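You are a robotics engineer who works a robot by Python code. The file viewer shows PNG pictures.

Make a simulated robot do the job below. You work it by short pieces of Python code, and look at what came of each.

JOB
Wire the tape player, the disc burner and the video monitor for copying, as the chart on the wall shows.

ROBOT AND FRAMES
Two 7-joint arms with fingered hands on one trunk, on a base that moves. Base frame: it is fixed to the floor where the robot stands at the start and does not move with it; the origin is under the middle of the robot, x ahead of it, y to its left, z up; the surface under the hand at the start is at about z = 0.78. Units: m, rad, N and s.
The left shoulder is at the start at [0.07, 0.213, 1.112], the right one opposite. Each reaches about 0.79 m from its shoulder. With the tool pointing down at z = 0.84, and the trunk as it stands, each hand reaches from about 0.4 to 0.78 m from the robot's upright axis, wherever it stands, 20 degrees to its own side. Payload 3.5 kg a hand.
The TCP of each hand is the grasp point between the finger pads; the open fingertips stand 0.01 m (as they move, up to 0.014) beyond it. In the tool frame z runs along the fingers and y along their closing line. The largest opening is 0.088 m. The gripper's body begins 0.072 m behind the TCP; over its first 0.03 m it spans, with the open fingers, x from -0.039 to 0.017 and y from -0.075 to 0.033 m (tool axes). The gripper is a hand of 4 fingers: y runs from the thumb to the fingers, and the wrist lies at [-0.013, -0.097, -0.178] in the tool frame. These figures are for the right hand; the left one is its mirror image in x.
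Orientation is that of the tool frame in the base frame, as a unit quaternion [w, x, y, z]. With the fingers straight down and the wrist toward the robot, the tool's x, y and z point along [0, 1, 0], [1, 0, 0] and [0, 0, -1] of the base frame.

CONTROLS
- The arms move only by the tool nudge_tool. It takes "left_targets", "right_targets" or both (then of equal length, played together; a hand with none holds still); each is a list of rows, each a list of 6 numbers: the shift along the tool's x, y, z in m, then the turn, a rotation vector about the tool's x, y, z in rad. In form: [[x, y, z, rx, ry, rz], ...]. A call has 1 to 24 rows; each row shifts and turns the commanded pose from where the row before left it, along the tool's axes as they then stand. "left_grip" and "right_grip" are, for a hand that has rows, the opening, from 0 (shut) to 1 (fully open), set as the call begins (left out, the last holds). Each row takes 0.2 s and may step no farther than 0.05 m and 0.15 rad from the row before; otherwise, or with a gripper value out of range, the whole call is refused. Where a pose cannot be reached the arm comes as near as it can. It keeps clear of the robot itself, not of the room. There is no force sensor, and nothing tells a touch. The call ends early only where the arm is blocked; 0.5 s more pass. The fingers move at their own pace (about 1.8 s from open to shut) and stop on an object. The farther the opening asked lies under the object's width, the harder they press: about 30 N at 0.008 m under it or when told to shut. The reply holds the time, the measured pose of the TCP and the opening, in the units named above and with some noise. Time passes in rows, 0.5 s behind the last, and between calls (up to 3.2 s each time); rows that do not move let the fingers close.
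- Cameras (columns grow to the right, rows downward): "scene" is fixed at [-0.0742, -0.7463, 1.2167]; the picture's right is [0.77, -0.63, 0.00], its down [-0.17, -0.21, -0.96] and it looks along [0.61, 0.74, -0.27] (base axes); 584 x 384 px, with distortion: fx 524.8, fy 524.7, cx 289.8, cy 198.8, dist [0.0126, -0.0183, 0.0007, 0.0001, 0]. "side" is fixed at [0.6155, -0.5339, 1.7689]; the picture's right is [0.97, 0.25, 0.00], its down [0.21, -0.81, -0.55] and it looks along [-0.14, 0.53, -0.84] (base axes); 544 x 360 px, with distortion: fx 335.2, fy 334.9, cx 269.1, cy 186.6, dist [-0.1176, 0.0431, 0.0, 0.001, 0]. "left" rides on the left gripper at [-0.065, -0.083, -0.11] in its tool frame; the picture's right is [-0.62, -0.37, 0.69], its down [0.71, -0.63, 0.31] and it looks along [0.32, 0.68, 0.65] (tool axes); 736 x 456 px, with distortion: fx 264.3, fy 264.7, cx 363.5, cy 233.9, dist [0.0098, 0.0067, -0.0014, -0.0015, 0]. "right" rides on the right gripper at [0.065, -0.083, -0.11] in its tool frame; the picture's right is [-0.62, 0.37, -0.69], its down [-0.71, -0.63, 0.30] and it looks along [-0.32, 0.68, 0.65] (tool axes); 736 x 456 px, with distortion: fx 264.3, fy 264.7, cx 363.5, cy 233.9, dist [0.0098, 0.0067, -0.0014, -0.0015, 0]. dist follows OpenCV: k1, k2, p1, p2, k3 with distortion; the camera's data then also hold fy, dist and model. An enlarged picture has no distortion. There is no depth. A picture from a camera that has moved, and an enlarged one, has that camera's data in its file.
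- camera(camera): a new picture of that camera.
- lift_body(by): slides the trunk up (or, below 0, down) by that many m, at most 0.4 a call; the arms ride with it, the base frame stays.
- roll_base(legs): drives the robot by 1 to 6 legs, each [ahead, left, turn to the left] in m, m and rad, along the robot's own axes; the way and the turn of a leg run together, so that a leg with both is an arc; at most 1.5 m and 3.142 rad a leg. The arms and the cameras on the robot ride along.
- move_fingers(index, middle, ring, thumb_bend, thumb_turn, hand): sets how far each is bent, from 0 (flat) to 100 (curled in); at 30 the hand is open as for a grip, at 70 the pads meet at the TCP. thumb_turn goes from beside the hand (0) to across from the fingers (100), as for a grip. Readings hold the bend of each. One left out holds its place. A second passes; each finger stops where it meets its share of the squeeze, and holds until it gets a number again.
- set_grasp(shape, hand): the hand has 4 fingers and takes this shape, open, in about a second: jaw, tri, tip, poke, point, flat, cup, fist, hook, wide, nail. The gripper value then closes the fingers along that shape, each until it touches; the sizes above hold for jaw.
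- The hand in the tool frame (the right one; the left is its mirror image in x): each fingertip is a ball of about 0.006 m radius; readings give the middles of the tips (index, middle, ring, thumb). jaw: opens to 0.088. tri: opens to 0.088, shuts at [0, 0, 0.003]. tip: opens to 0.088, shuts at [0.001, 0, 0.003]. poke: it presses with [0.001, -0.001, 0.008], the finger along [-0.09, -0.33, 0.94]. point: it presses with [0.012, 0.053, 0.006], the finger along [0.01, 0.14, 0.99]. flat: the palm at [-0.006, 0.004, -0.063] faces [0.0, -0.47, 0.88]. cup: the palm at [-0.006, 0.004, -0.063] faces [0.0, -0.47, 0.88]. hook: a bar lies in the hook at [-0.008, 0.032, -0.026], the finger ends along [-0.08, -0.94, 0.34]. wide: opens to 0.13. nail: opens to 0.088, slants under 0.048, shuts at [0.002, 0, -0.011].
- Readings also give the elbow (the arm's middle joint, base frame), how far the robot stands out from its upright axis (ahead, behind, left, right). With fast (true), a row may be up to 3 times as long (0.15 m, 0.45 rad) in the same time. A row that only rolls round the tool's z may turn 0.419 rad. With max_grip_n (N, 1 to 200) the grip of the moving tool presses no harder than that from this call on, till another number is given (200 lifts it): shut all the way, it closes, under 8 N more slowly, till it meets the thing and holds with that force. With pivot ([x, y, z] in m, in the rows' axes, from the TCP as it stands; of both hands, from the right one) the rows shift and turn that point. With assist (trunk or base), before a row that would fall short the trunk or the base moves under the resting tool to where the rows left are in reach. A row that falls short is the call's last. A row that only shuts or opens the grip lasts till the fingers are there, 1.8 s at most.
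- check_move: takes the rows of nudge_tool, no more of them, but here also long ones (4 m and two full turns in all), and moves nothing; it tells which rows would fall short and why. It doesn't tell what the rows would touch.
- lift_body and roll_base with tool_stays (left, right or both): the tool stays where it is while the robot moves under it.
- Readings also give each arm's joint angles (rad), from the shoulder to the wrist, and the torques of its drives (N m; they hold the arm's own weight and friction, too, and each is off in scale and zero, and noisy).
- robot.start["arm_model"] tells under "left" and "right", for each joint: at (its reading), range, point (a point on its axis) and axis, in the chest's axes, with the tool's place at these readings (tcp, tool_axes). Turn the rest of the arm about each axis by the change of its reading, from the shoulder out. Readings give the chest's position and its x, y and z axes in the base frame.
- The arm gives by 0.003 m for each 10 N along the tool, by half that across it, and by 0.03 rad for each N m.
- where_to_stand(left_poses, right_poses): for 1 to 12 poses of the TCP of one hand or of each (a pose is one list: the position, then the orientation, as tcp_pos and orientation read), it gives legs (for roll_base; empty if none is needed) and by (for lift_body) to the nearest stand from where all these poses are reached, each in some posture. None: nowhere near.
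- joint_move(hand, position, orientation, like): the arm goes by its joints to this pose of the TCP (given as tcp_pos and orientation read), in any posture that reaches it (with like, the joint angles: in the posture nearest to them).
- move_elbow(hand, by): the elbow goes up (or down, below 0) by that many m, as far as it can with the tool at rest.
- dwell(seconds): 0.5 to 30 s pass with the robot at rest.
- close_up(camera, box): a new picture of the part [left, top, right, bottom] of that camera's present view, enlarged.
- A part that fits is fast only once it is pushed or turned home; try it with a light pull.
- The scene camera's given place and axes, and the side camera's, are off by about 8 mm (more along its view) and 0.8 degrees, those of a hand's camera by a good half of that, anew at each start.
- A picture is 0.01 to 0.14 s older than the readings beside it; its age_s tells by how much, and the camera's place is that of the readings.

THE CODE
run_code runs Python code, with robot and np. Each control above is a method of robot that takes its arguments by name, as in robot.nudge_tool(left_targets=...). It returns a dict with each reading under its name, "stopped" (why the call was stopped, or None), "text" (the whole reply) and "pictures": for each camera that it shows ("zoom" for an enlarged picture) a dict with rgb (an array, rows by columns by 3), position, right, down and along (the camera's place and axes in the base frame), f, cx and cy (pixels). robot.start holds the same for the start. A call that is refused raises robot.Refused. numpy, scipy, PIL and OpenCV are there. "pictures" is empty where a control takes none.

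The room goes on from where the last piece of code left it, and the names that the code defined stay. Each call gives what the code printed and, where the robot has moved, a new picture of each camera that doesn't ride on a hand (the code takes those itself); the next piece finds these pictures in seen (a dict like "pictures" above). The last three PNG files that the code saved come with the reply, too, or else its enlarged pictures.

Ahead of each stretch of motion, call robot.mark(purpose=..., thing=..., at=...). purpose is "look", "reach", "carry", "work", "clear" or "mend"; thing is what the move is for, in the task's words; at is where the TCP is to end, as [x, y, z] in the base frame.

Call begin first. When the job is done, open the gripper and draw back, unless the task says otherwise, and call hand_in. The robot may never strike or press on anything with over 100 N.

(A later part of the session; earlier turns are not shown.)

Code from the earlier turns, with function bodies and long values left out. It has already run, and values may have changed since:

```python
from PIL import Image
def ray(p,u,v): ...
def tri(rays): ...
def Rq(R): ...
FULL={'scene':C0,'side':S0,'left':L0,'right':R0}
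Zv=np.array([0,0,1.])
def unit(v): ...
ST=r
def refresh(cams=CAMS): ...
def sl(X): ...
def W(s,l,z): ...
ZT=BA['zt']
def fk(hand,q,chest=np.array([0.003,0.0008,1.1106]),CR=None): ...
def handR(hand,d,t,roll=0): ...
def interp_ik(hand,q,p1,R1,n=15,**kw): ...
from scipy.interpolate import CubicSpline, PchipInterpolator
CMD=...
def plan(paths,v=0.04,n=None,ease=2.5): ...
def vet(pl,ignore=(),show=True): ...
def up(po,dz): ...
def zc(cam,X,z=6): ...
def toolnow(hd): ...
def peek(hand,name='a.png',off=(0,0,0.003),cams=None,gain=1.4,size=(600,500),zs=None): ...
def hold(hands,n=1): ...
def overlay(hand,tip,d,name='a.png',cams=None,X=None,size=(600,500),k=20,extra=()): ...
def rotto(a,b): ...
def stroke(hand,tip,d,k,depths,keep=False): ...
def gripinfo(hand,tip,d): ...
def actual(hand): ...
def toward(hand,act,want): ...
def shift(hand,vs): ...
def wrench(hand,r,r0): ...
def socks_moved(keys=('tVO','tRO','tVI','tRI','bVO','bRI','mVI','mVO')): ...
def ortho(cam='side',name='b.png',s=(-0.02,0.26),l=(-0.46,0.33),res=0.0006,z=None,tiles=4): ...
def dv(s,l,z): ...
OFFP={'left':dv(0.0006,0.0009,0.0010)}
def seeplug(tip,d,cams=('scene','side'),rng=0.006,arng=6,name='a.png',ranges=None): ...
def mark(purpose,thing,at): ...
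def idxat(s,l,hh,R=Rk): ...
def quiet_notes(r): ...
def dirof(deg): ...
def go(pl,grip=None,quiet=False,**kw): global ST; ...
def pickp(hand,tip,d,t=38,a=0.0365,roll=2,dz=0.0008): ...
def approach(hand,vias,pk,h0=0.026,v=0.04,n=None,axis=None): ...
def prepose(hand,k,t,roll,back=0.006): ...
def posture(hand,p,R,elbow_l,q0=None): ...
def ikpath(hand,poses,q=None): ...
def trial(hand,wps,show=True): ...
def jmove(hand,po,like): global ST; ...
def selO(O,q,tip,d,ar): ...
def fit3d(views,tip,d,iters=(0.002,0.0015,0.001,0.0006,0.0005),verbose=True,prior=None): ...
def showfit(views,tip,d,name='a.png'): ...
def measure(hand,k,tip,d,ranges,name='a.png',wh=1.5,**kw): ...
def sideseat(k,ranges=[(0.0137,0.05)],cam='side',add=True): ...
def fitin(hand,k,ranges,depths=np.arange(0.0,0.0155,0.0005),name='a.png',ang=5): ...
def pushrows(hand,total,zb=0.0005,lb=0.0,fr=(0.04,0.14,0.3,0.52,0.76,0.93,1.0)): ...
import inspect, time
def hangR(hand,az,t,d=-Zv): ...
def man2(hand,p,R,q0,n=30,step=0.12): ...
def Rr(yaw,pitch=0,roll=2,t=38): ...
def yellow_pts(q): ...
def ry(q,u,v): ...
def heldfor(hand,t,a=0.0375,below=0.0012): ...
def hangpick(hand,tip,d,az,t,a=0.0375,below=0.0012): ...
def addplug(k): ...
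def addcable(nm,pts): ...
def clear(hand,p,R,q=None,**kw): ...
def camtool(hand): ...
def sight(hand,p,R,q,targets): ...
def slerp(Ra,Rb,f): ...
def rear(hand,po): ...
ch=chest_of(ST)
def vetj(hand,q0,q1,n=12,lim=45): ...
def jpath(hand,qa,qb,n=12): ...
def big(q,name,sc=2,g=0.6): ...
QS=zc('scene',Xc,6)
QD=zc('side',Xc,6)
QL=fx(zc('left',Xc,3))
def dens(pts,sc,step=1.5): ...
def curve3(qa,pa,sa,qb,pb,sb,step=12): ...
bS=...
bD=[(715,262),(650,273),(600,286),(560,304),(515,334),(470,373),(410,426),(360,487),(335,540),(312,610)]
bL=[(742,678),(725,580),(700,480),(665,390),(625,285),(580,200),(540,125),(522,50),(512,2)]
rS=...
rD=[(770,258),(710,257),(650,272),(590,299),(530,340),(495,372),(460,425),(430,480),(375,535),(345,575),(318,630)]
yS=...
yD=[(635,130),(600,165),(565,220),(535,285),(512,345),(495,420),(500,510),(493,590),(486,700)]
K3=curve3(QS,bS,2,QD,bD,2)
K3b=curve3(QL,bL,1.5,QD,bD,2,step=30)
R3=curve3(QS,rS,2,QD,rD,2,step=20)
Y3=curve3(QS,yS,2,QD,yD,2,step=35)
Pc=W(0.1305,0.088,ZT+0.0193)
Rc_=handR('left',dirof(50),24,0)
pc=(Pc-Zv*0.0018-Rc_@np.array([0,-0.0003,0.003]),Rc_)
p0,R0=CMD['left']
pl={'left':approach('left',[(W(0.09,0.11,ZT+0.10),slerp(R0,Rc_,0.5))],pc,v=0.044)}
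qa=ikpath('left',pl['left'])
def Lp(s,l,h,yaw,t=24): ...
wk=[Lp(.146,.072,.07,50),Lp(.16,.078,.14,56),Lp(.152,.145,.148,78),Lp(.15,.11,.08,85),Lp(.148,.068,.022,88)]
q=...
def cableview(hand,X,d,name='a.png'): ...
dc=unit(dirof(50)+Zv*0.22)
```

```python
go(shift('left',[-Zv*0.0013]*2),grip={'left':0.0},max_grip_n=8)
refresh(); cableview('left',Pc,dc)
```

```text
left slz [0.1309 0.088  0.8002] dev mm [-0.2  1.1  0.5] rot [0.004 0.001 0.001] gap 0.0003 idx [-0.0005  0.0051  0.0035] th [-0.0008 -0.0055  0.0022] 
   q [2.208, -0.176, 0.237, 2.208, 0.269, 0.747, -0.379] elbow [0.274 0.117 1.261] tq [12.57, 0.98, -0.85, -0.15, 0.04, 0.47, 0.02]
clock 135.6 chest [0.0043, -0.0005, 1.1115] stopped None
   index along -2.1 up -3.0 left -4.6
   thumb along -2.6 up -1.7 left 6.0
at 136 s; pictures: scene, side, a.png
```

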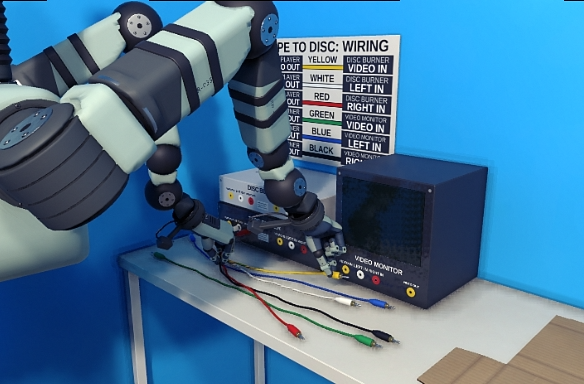

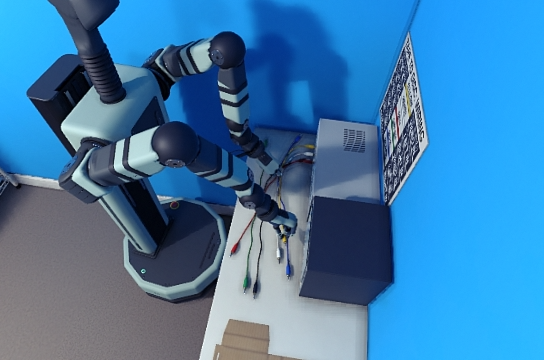

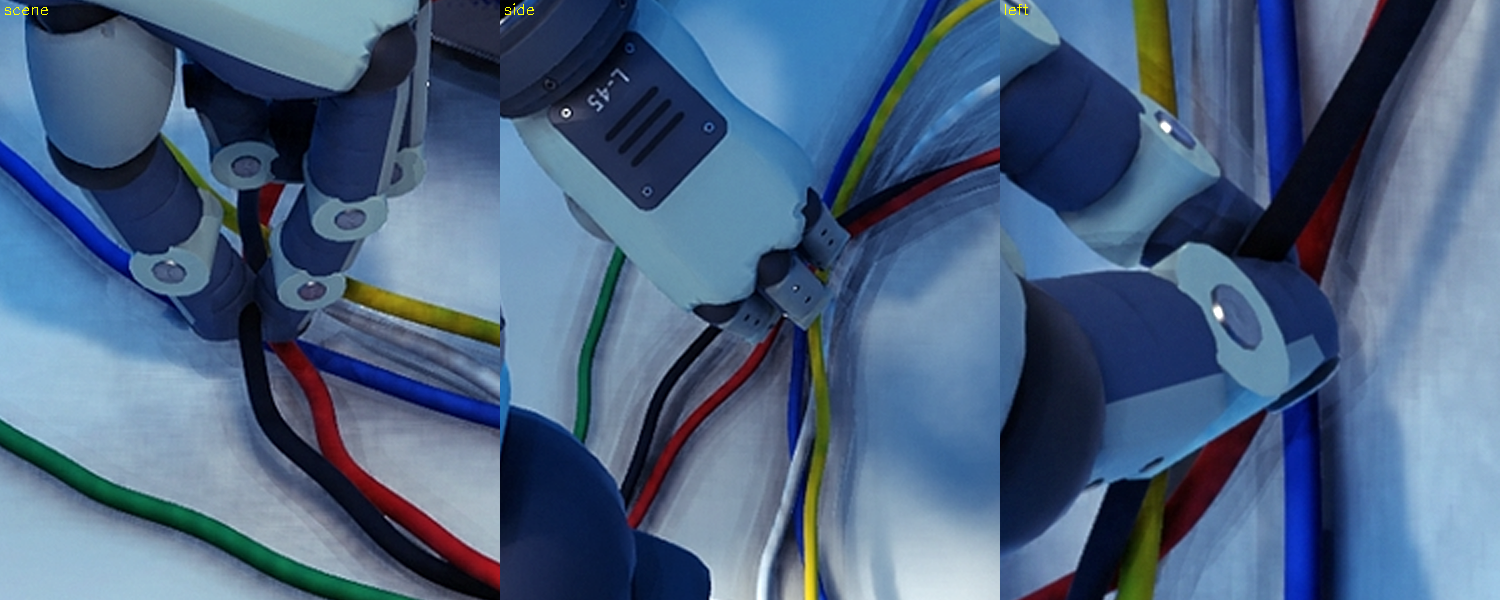

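```python
pl=plan({'left':wk[:3]},v=0.026,ease=3); vet(pl)
mark('mend','black lead, plug drawn out and laid on the table',wk[4][0])
go(pl)
refresh()
big(zc('scene',W(0.12,0.12,ZT+0.06),3.5),'a.png'); o=ortho('side','b.png'); peek('left','c.png')
```

```text
left 13 rows; ikerr 0.0000 q [ 2.71 -0.2   0.34  2.39  0.5   0.26  0.15] {'table': (16, 0, 0), 'red': (9, 0, 0), 'white': (8, 0, 0), 'yellow': (3, 0, 0)} | ['every row is in reach']
left slz [0.1505 0.1444 0.9276] dev mm [-1.5 -0.6 -1.2] rot [-0.004  0.003 -0.001] gap 0.0001 idx [-0.001   0.0042  0.0029] th [-0.0011 -0.0041  0.0028] 
   q [2.688, -0.136, 0.386, 2.389, 0.576, 0.267, 0.145] elbow [0.368 0.136 1.362] tq [9.69, 1.59, -1.18, -1.48, 0.71, 0.32, 0.05]
clock 139.0 chest [0.0032, 0.0008, 1.1107] stopped None
at 139 s; pictures: scene, side, a.png, b.png, c.png
```

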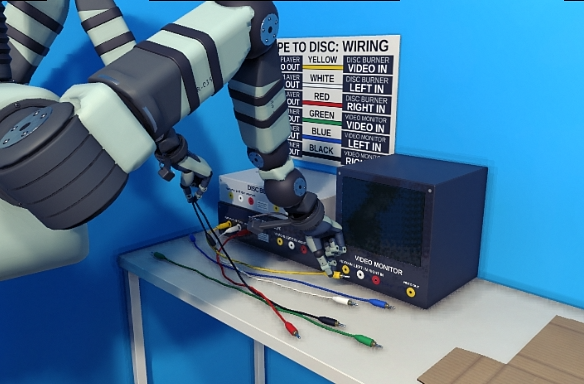

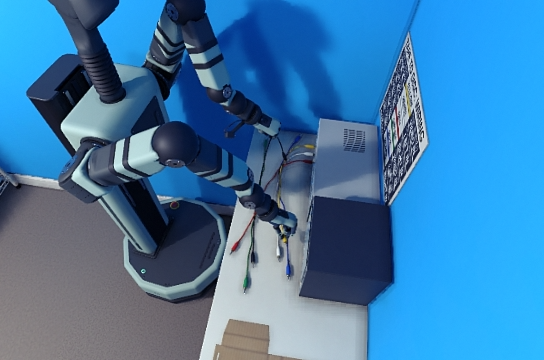

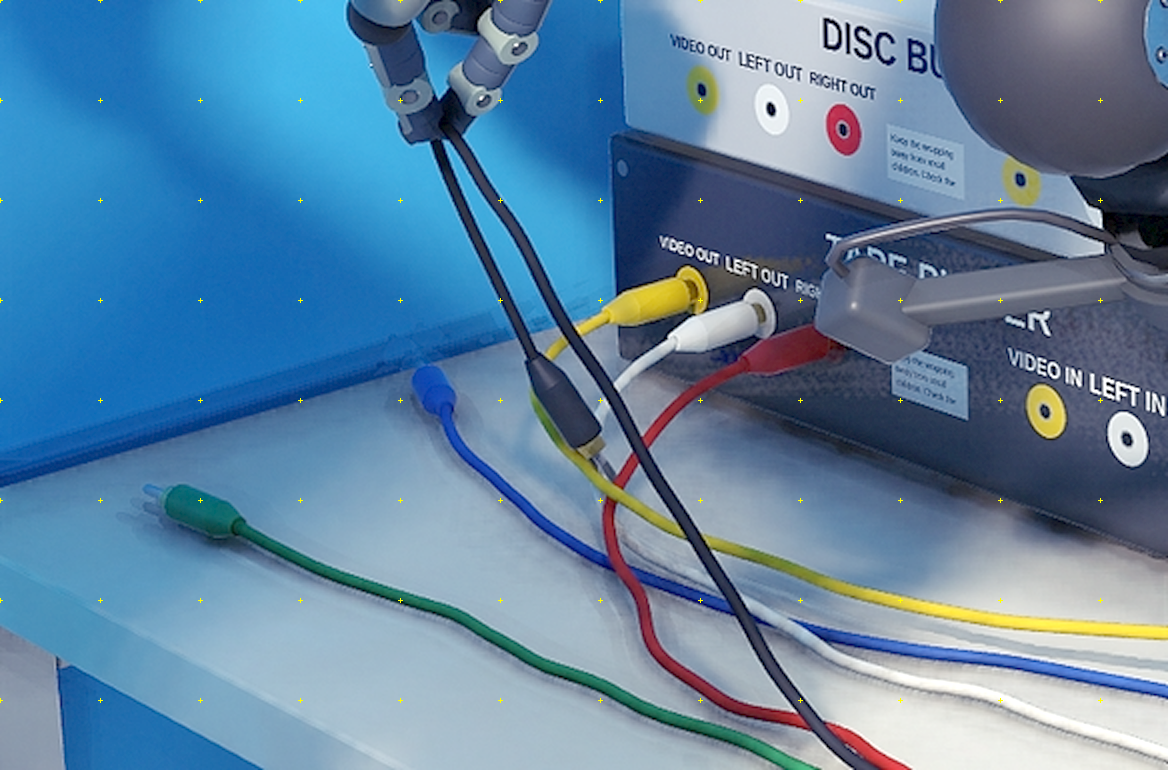

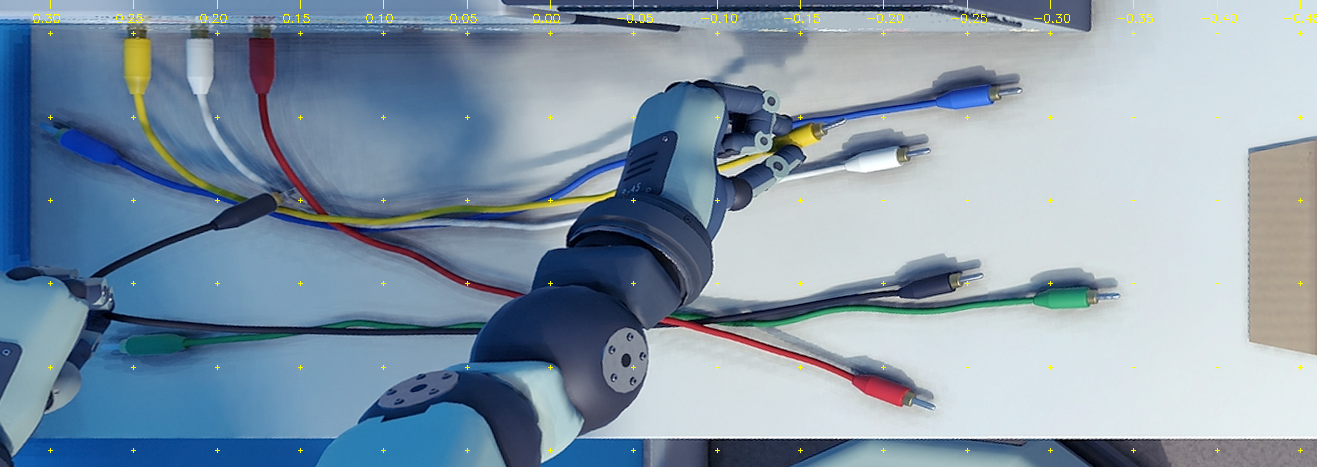

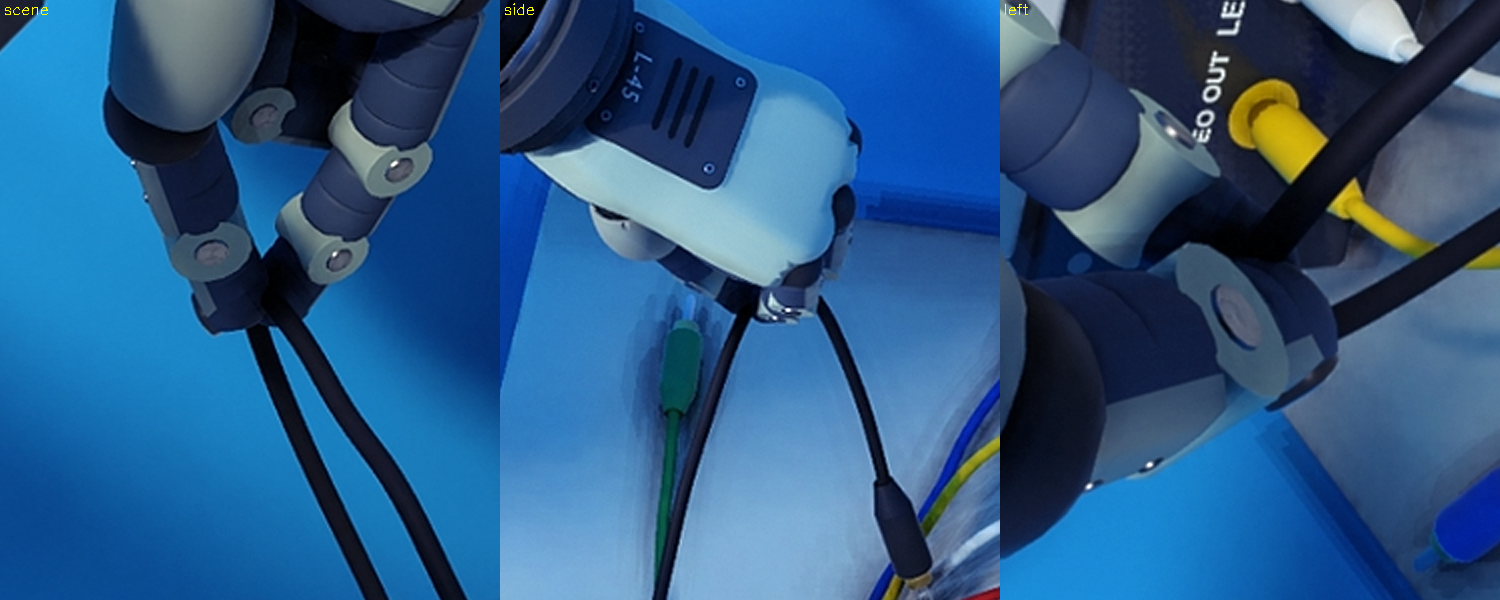

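```python
w=Lp(.147,.165,.178,82)
pl=plan({'left':[Lp(.148,.15,.168,79),w]},v=0.018); vet(pl)
go(pl)
time.sleep(3.3); refresh()
QS=zc('scene',W(0.14,0.16,ZT+0.08),3.5); QD=zc('side',W(0.14,0.16,ZT+0.08),5)
big(QS,'a.png'); big(QD,'b.png')
```

```text
left 4 rows; ikerr 0.0000 q [ 2.78 -0.08  0.35  2.37  0.58  0.15  0.09] {} | ['every row is in reach']
left slz [0.1471 0.1636 0.9585] dev mm [ 0.1 -1.4 -0.3] rot [0.001 0.002 0.   ] gap 0.0001 idx [-0.001   0.0042  0.0029] th [-0.0011 -0.0041  0.0028] 
   q [2.786, -0.084, 0.36, 2.379, 0.579, 0.152, 0.103] elbow [0.391 0.156 1.378] tq [9.79, 1.16, -1.07, -2.2, 0.68, 0.32, 0.05]
clock 140.4 chest [0.0032, 0.0009, 1.1107] stopped None
at 143 s; pictures: scene, side, a.png, b.png
```

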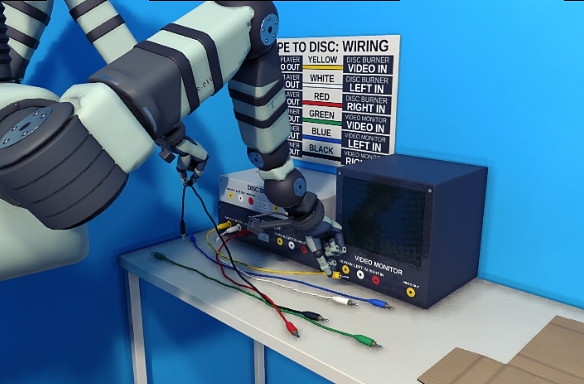

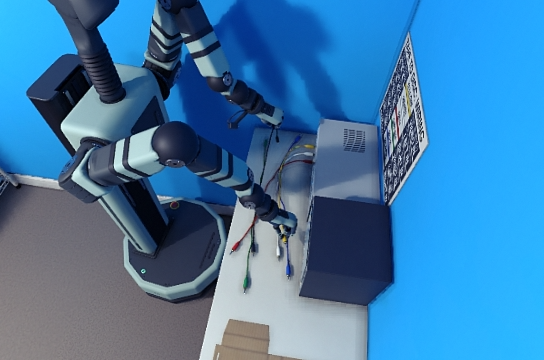

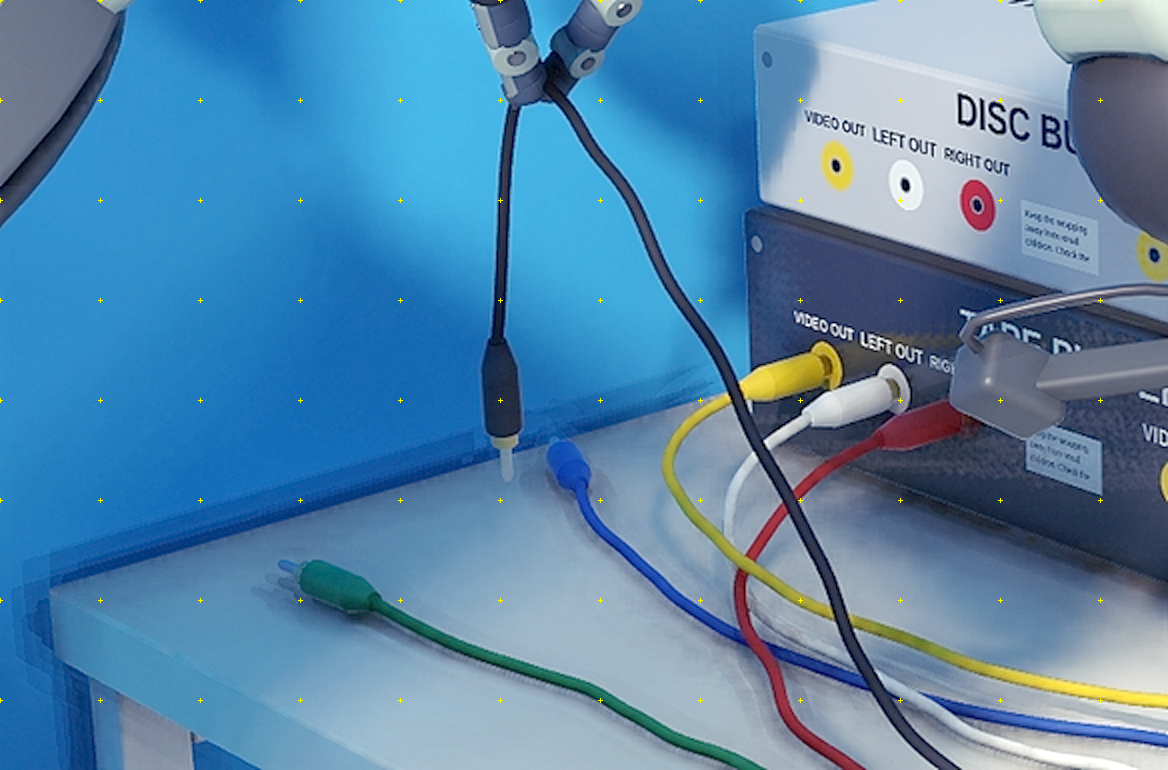

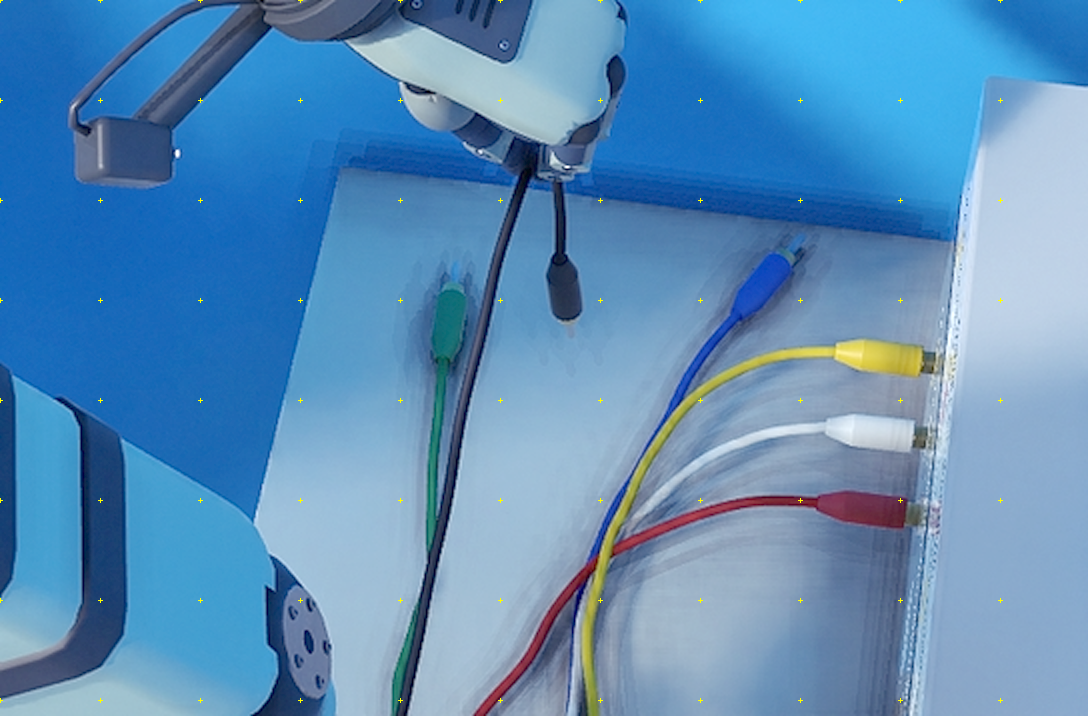

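```python
A_,e=tri([ray(QS,254,240),ray(QD,285.5,167)]); B_,e2=tri([ray(QS,248.5,171),ray(QD,280.5,128)])
print(sl(A_)-[0,0,ZT],e,sl(B_)-[0,0,ZT],e2)
print(sl(toolnow('left')[0])-[0,0,ZT])
```

```text
[0.1355 0.2122 0.0347] [np.float64(0.0005340519517525551), np.float64(0.0005340519517523826)] [0.14   0.2066 0.0837] [np.float64(0.0004384867046973256), np.float64(0.0004384867046973739)]
[0.1471 0.1639 0.1768]
at 143 s; pictures: none, as the robot has not moved
```

```python
wk2=[Lp(.149,.172,.15,84),Lp(.148,.148,.12,86),Lp(.147,.106,.074,87),Lp(.145,.068,.024,88)]
pl=plan({'left':wk2},v=0.02,ease=2.5); vet(pl)
go(pl)
time.sleep(3.3); refresh()
QS=zc('scene',W(0.14,0.12,ZT+0.02),3.5); big(QS,'a.png'); o=ortho('side','b.png'); Image.fromarray(FULL['left']['rgb']).resize((1104,684),Image.BICUBIC).save('c.png')
```

```text
left 12 rows; ikerr 0.0001 q [ 2.16 -0.4   0.51  2.    0.91  0.19  0.53] {'table': (16, 0, 11), 'red': (8, 0, 11), 'white': (14, 0, 11), 'yellow': (14, 0, 11)} | ['every row is in reach']
left slz [0.1452 0.0677 0.8042] dev mm [ 0.2 -0.3 -0.6] rot [-0.003  0.002 -0.003] gap 0.0001 idx [-0.001   0.0042  0.0029] th [-0.0011 -0.0041  0.0028] 
   q [2.059, -0.244, 0.651, 1.988, 1.122, 0.271, 0.468] elbow [0.264 0.087 1.229] tq [13.52, 2.07, 0.43, 0.0, 0.64, 0.34, 0.05]
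clock 145.5 chest [0.0026, -0.0011, 1.1121] stopped None
at 146 s; pictures: scene, side, a.png, b.png, c.png
```

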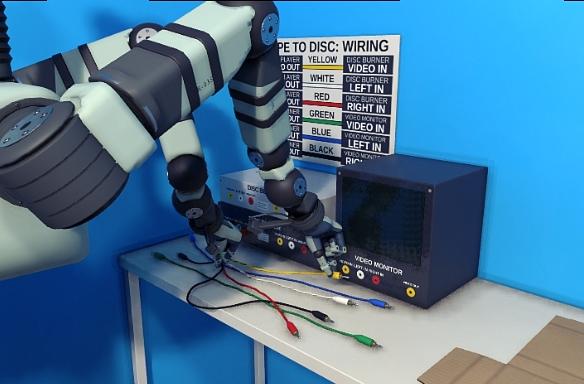

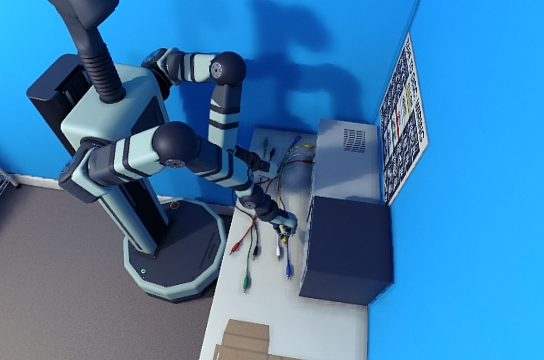

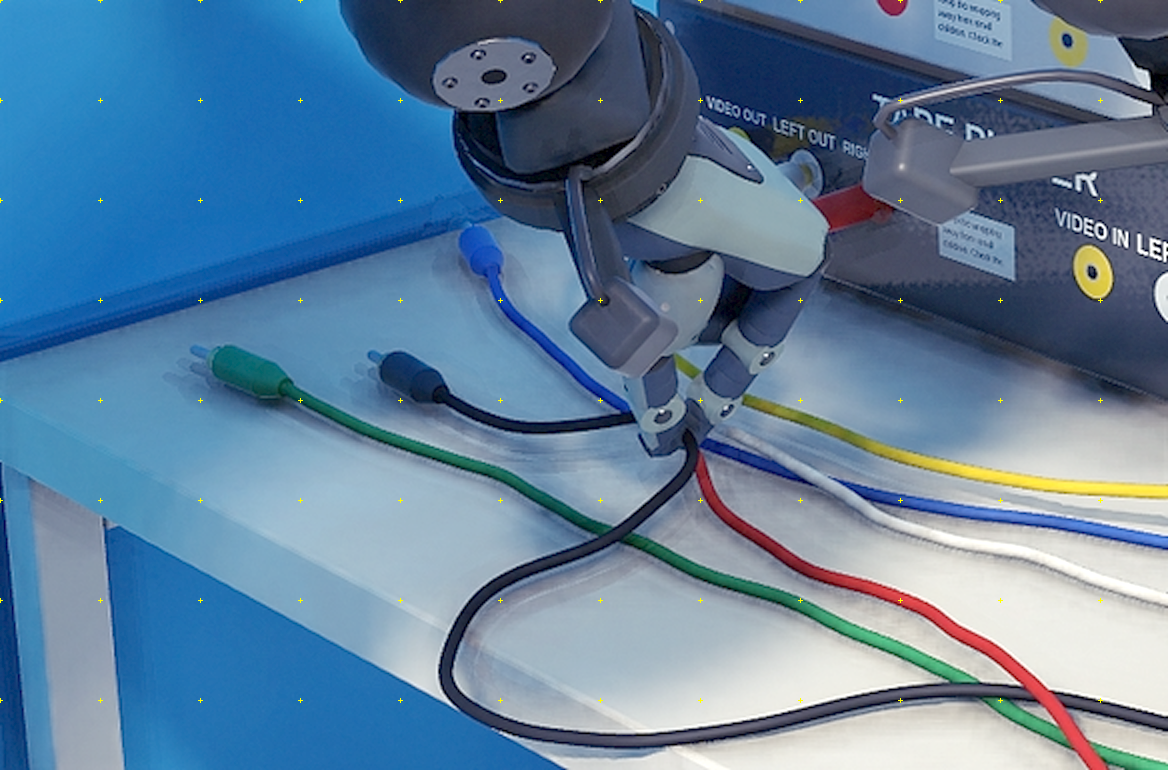

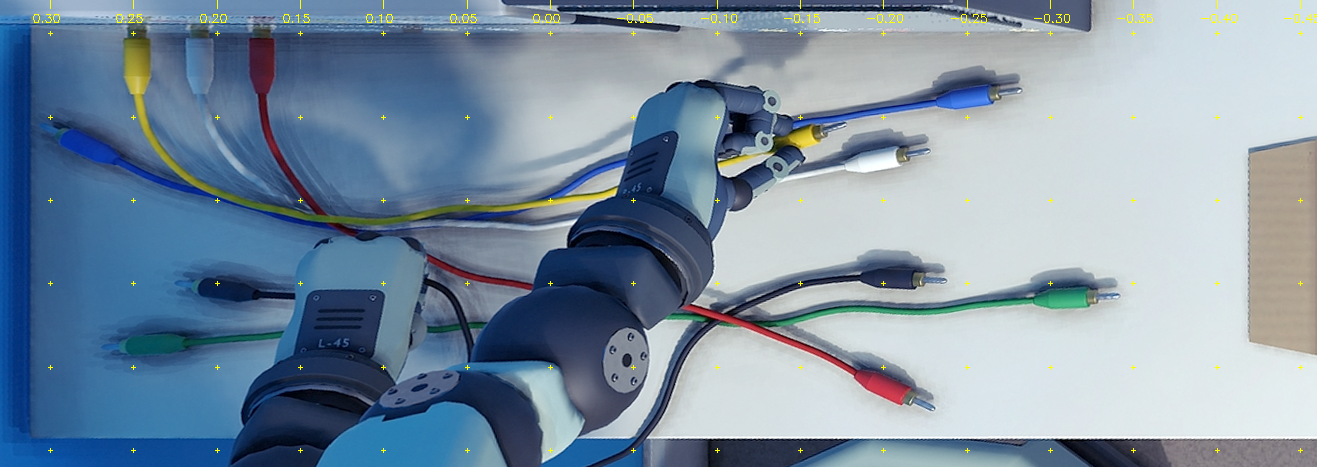

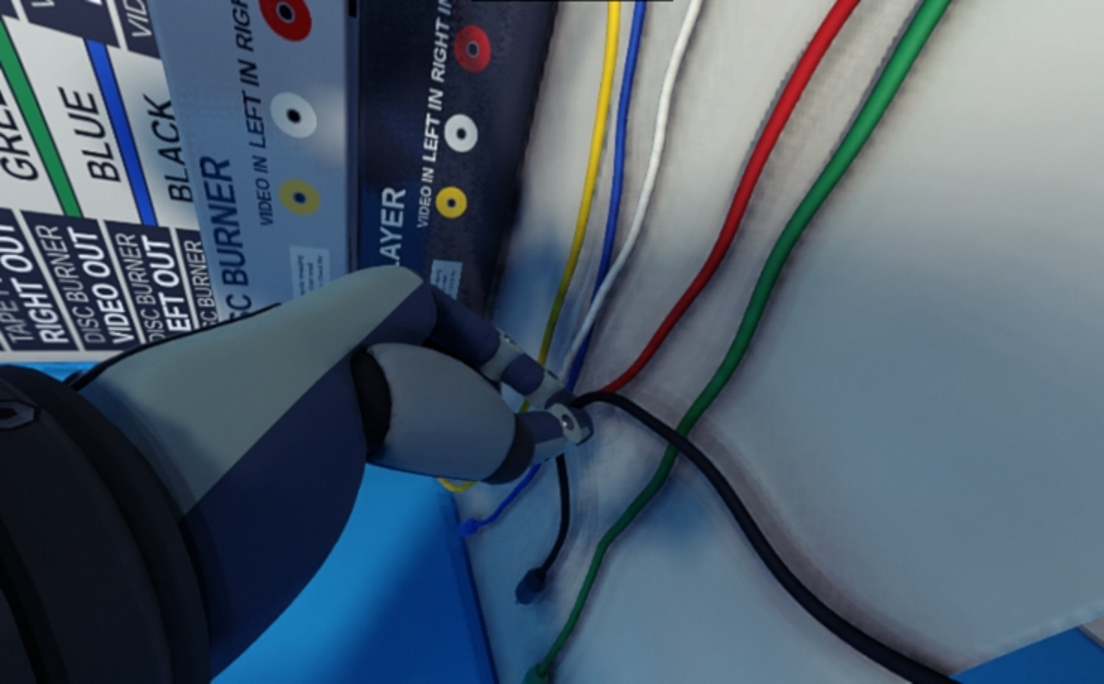

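```python
tK,dK=seeplug(W(0.151,0.224,ZT+0.006),dirof(82),rng=0.005,arng=8,name='b.png')
pk=pickp('left',tK,dK); p0,R0=CMD['left']
go(shift('left',[-Zv*0.004]*2),grip={'left':0.22},quiet=True)
pl=plan({'left':[(p0+dv(0.002,0.012,0.016),R0),(W(0.152,0.14,ZT+0.045),slerp(R0,pk[1],0.6)),up(pk,0.024)]},v=0.034); vet(pl)
mark('reach','black lead, left-hand plug',pk[0])
go(pl)
time.sleep(2); refresh()
overlay('left',tK,dK,'a.png',k=14); big(zc('scene',W(0.14,0.12,ZT+0.02),3.5),'c.png')
```

```text
plug tip [0.1492 0.2227 0.7868] yaw 82.0 moved [-1. -2.  0.] score 3.03
left 6 rows; ikerr 0.0000 q [ 2.06 -0.16  0.44  2.19  1.15  0.45  0.36] {'table': (20, 0, 0), 'red': (12, 0, 0), 'white': (17, 0, 0), 'yellow': (15, 0, 0)} | ['every row is in reach']
left slz [0.1544 0.1847 0.8141] dev mm [ 0.  -0.3  1. ] rot [-0.001  0.004  0.003] gap 0.0196 idx [-0.0002  0.0159  0.0034] th [-0.0002 -0.0166  0.0014] 
   q [2.063, -0.161, 0.454, 2.203, 1.157, 0.449, 0.375] elbow [0.252 0.115 1.225] tq [12.88, 1.58, -0.39, 0.35, 0.82, 0.21, 0.0]
clock 148.5 chest [0.0041, -0.0006, 1.1113] stopped None
at 148 s; pictures: scene, side, b.png, a.png, c.png
```

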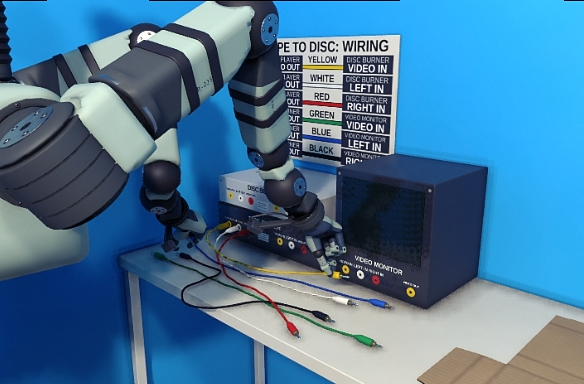

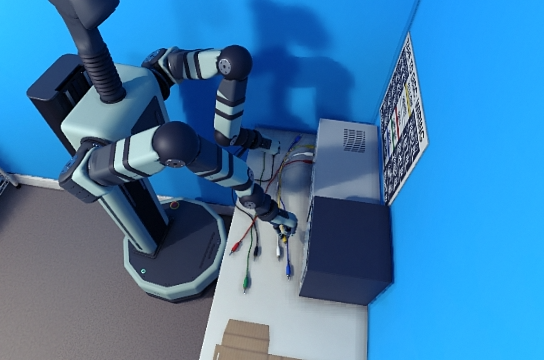

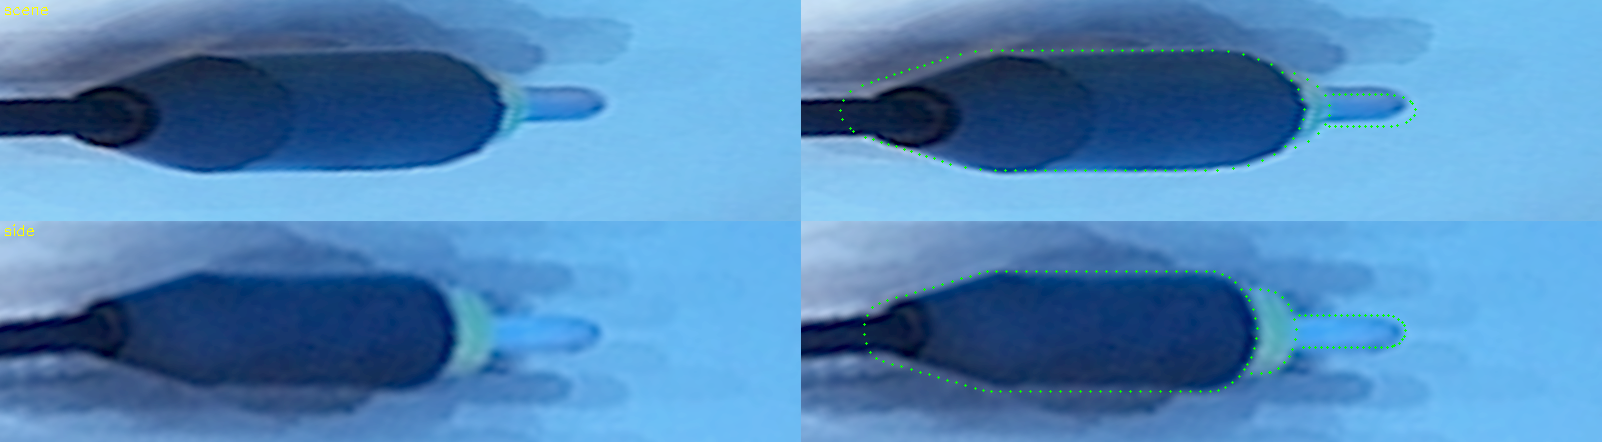

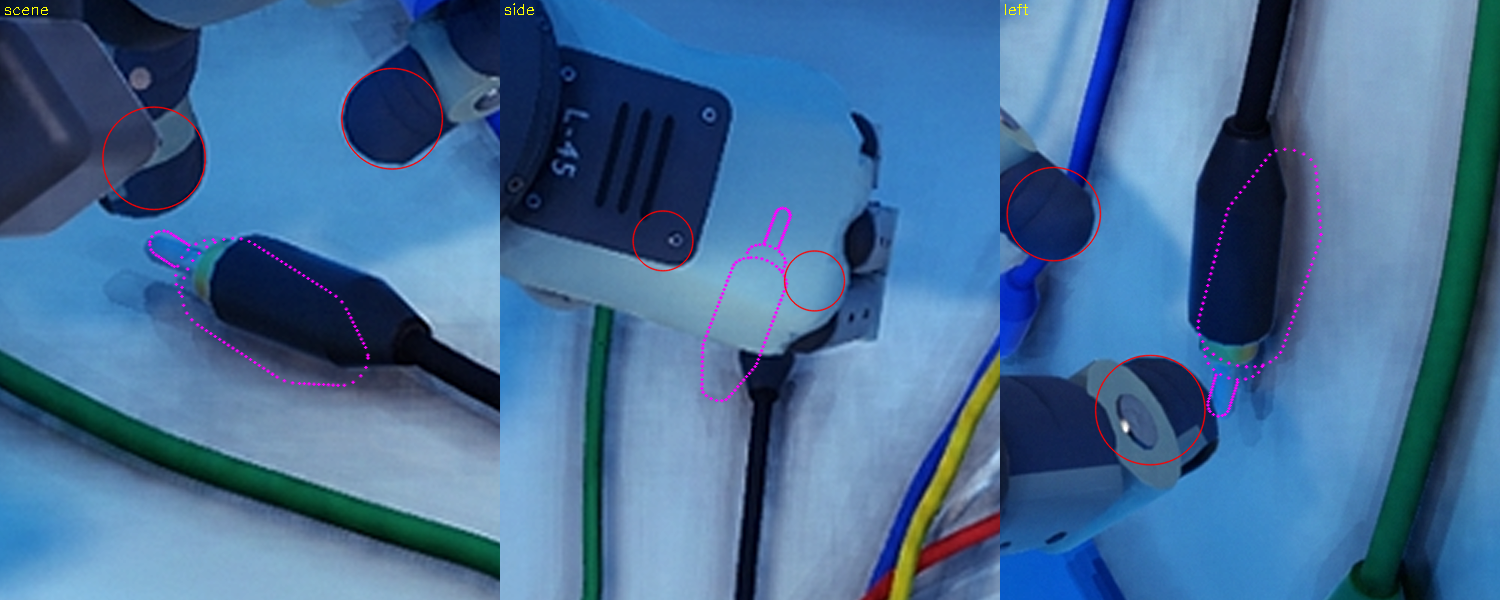

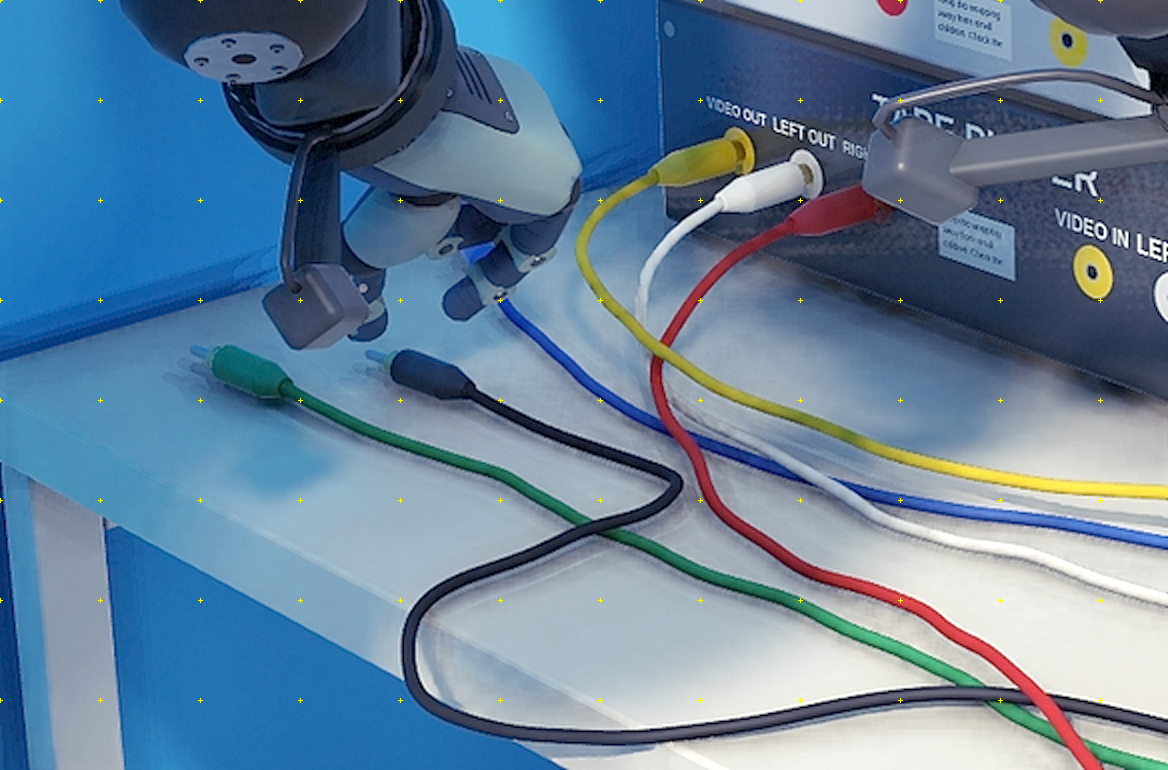

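```python
tK,dK=seeplug(W(0.1495,0.2225,ZT+0.006),dirof(92),cams=('scene','left'),rng=0.004,arng=6,name='b.png')
OFFP['left']=dv(0.0,0.0,0.0006)
pk=pickp('left',tK,dK,dz=0.0008); p0,R0=CMD['left']
pl={'left':[(pk[0]+(p0-pk[0])*np.array([w,w,0])+Zv*(p0[2]-pk[0][2])*z,slerp(pk[1],R0,w)) for w,z in ((0.5,0.8),(0.1,0.45),(0,0.14),(0,0))]}; vet(pl)
r0=ST
go(pl); print(wrench('left',ST,r0))
refresh(); gripinfo('left',tK,dK); overlay('left',tK,dK,'a.png')
```

```text
plug tip [0.1506 0.2218 0.7868] yaw 94.0 moved [-0.6  0.2  2. ] score 3.30
left 4 rows; ikerr 0.0000 q [ 1.96 -0.18  0.45  2.01  1.18  0.27  0.42] {'table': (1, 0, 3), 'red': (28, 4, 3), 'white': (18, 3, 3), 'yellow': (5, 3, 3)} | ['every row is in reach']
left slz [0.1477 0.1836 0.7895] dev mm [-0.1 -0.2  0.4] rot [0.001 0.002 0.004] gap 0.0195 idx [-0.0001  0.0164  0.0032] th [-0.0002 -0.0166  0.0014] 
   q [1.97, -0.192, 0.45, 2.014, 1.187, 0.26, 0.435] elbow [0.248 0.104 1.198] tq [13.04, 0.58, 0.21, 0.54, 0.52, 0.19, 0.1]
clock 149.6 chest [0.0039, -0.0009, 1.1114] stopped None
[-1.2  1.8 -0.7]
in hand [28.441   0.9068 26.5196] [0.7867 0.0021 0.6174]
   index a 36.8 up 0.7 lat -15.6 r 15.6
   thumb a 38.1 up 2.1 lat 17.4 r 17.6
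at 150 s; pictures: scene, side, b.png, a.png
```

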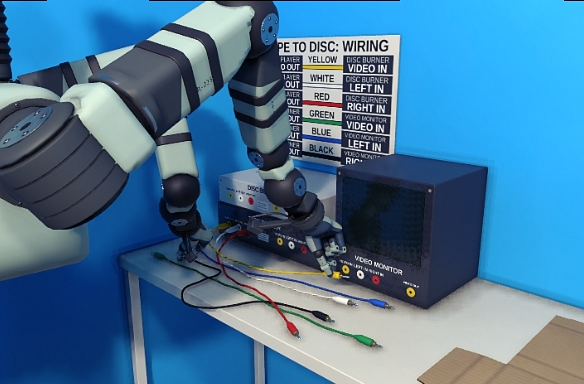

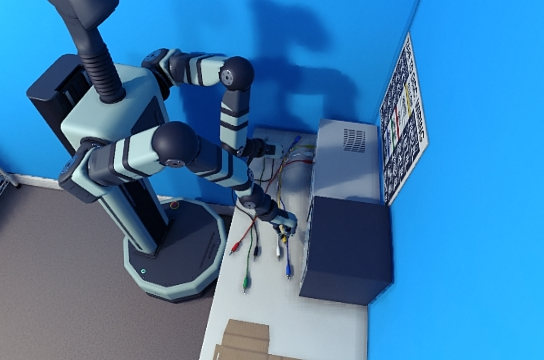

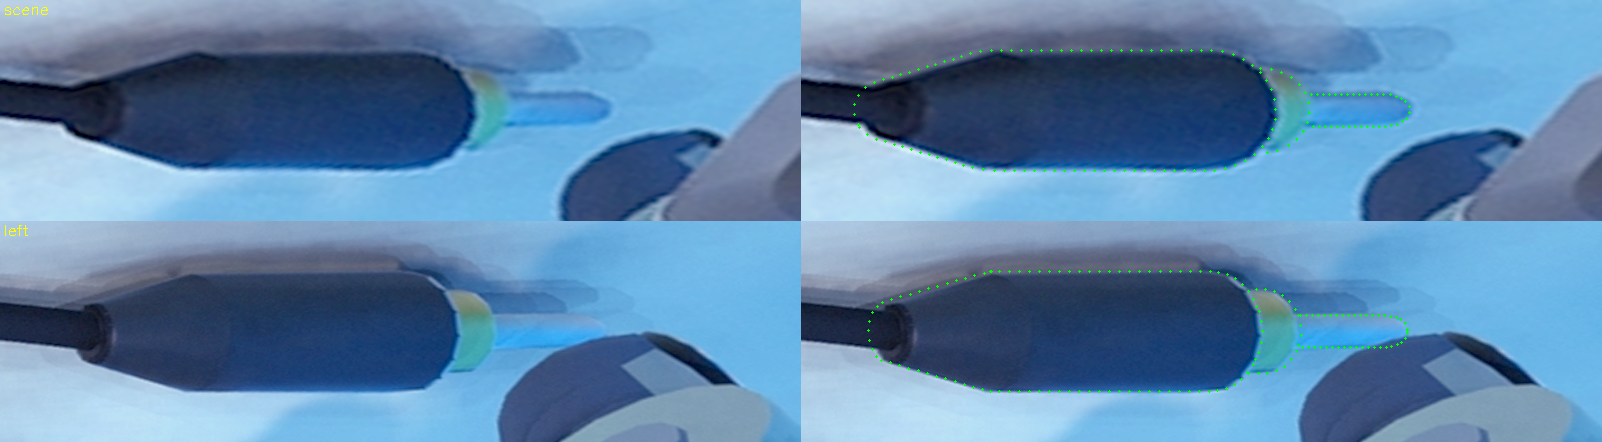

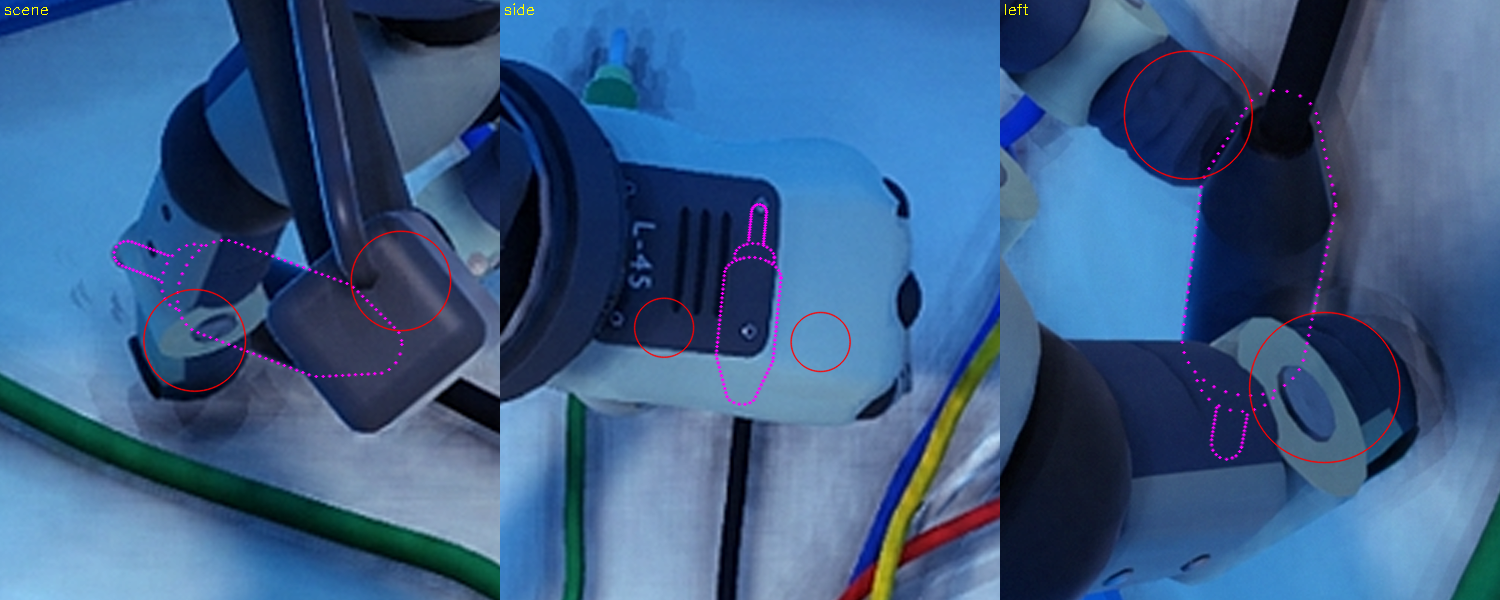

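```python
r0=ST
go(hold(['left'],2),grip={'left':0.0},max_grip_n=7); print(wrench('left',ST,r0))
time.sleep(1); refresh()
tK,dK=seeplug(tK,dK,cams=('left',),rng=0.003,arng=0.1,ranges={'left':[(0.033,0.052)]},name='b.png')
HL=gripinfo('left',tK,dK); overlay('left',tK,dK,'a.png')
```

```text
left slz [0.1472 0.1833 0.7898] dev mm [-0.6 -0.5  0.7] rot [0.002 0.002 0.001] gap 0.0071 idx [-0.0006  0.0087  0.0044] th [-0.0001 -0.0108  0.0021] 
   q [1.97, -0.192, 0.452, 2.014, 1.187, 0.262, 0.435] elbow [0.248 0.104 1.198] tq [12.37, 1.27, 0.42, 0.91, 0.24, -0.06, 0.04]
clock 151.3 chest [0.0041, -0.0008, 1.1113] stopped None
[-1.2 -0.3  1.1]
plug tip [0.1528 0.2229 0.7868] yaw 93.9 moved [ 1.2  2.2 -0.1] score 2.11
in hand [29.4788 -1.6252 27.7908] [0.7872 0.0023 0.6167]
   index a 38.1 up -0.1 lat -10.4 r 10.4
   thumb a 39.1 up 2.0 lat 9.1 r 9.3
at 151 s; pictures: scene, side, b.png, a.png
```

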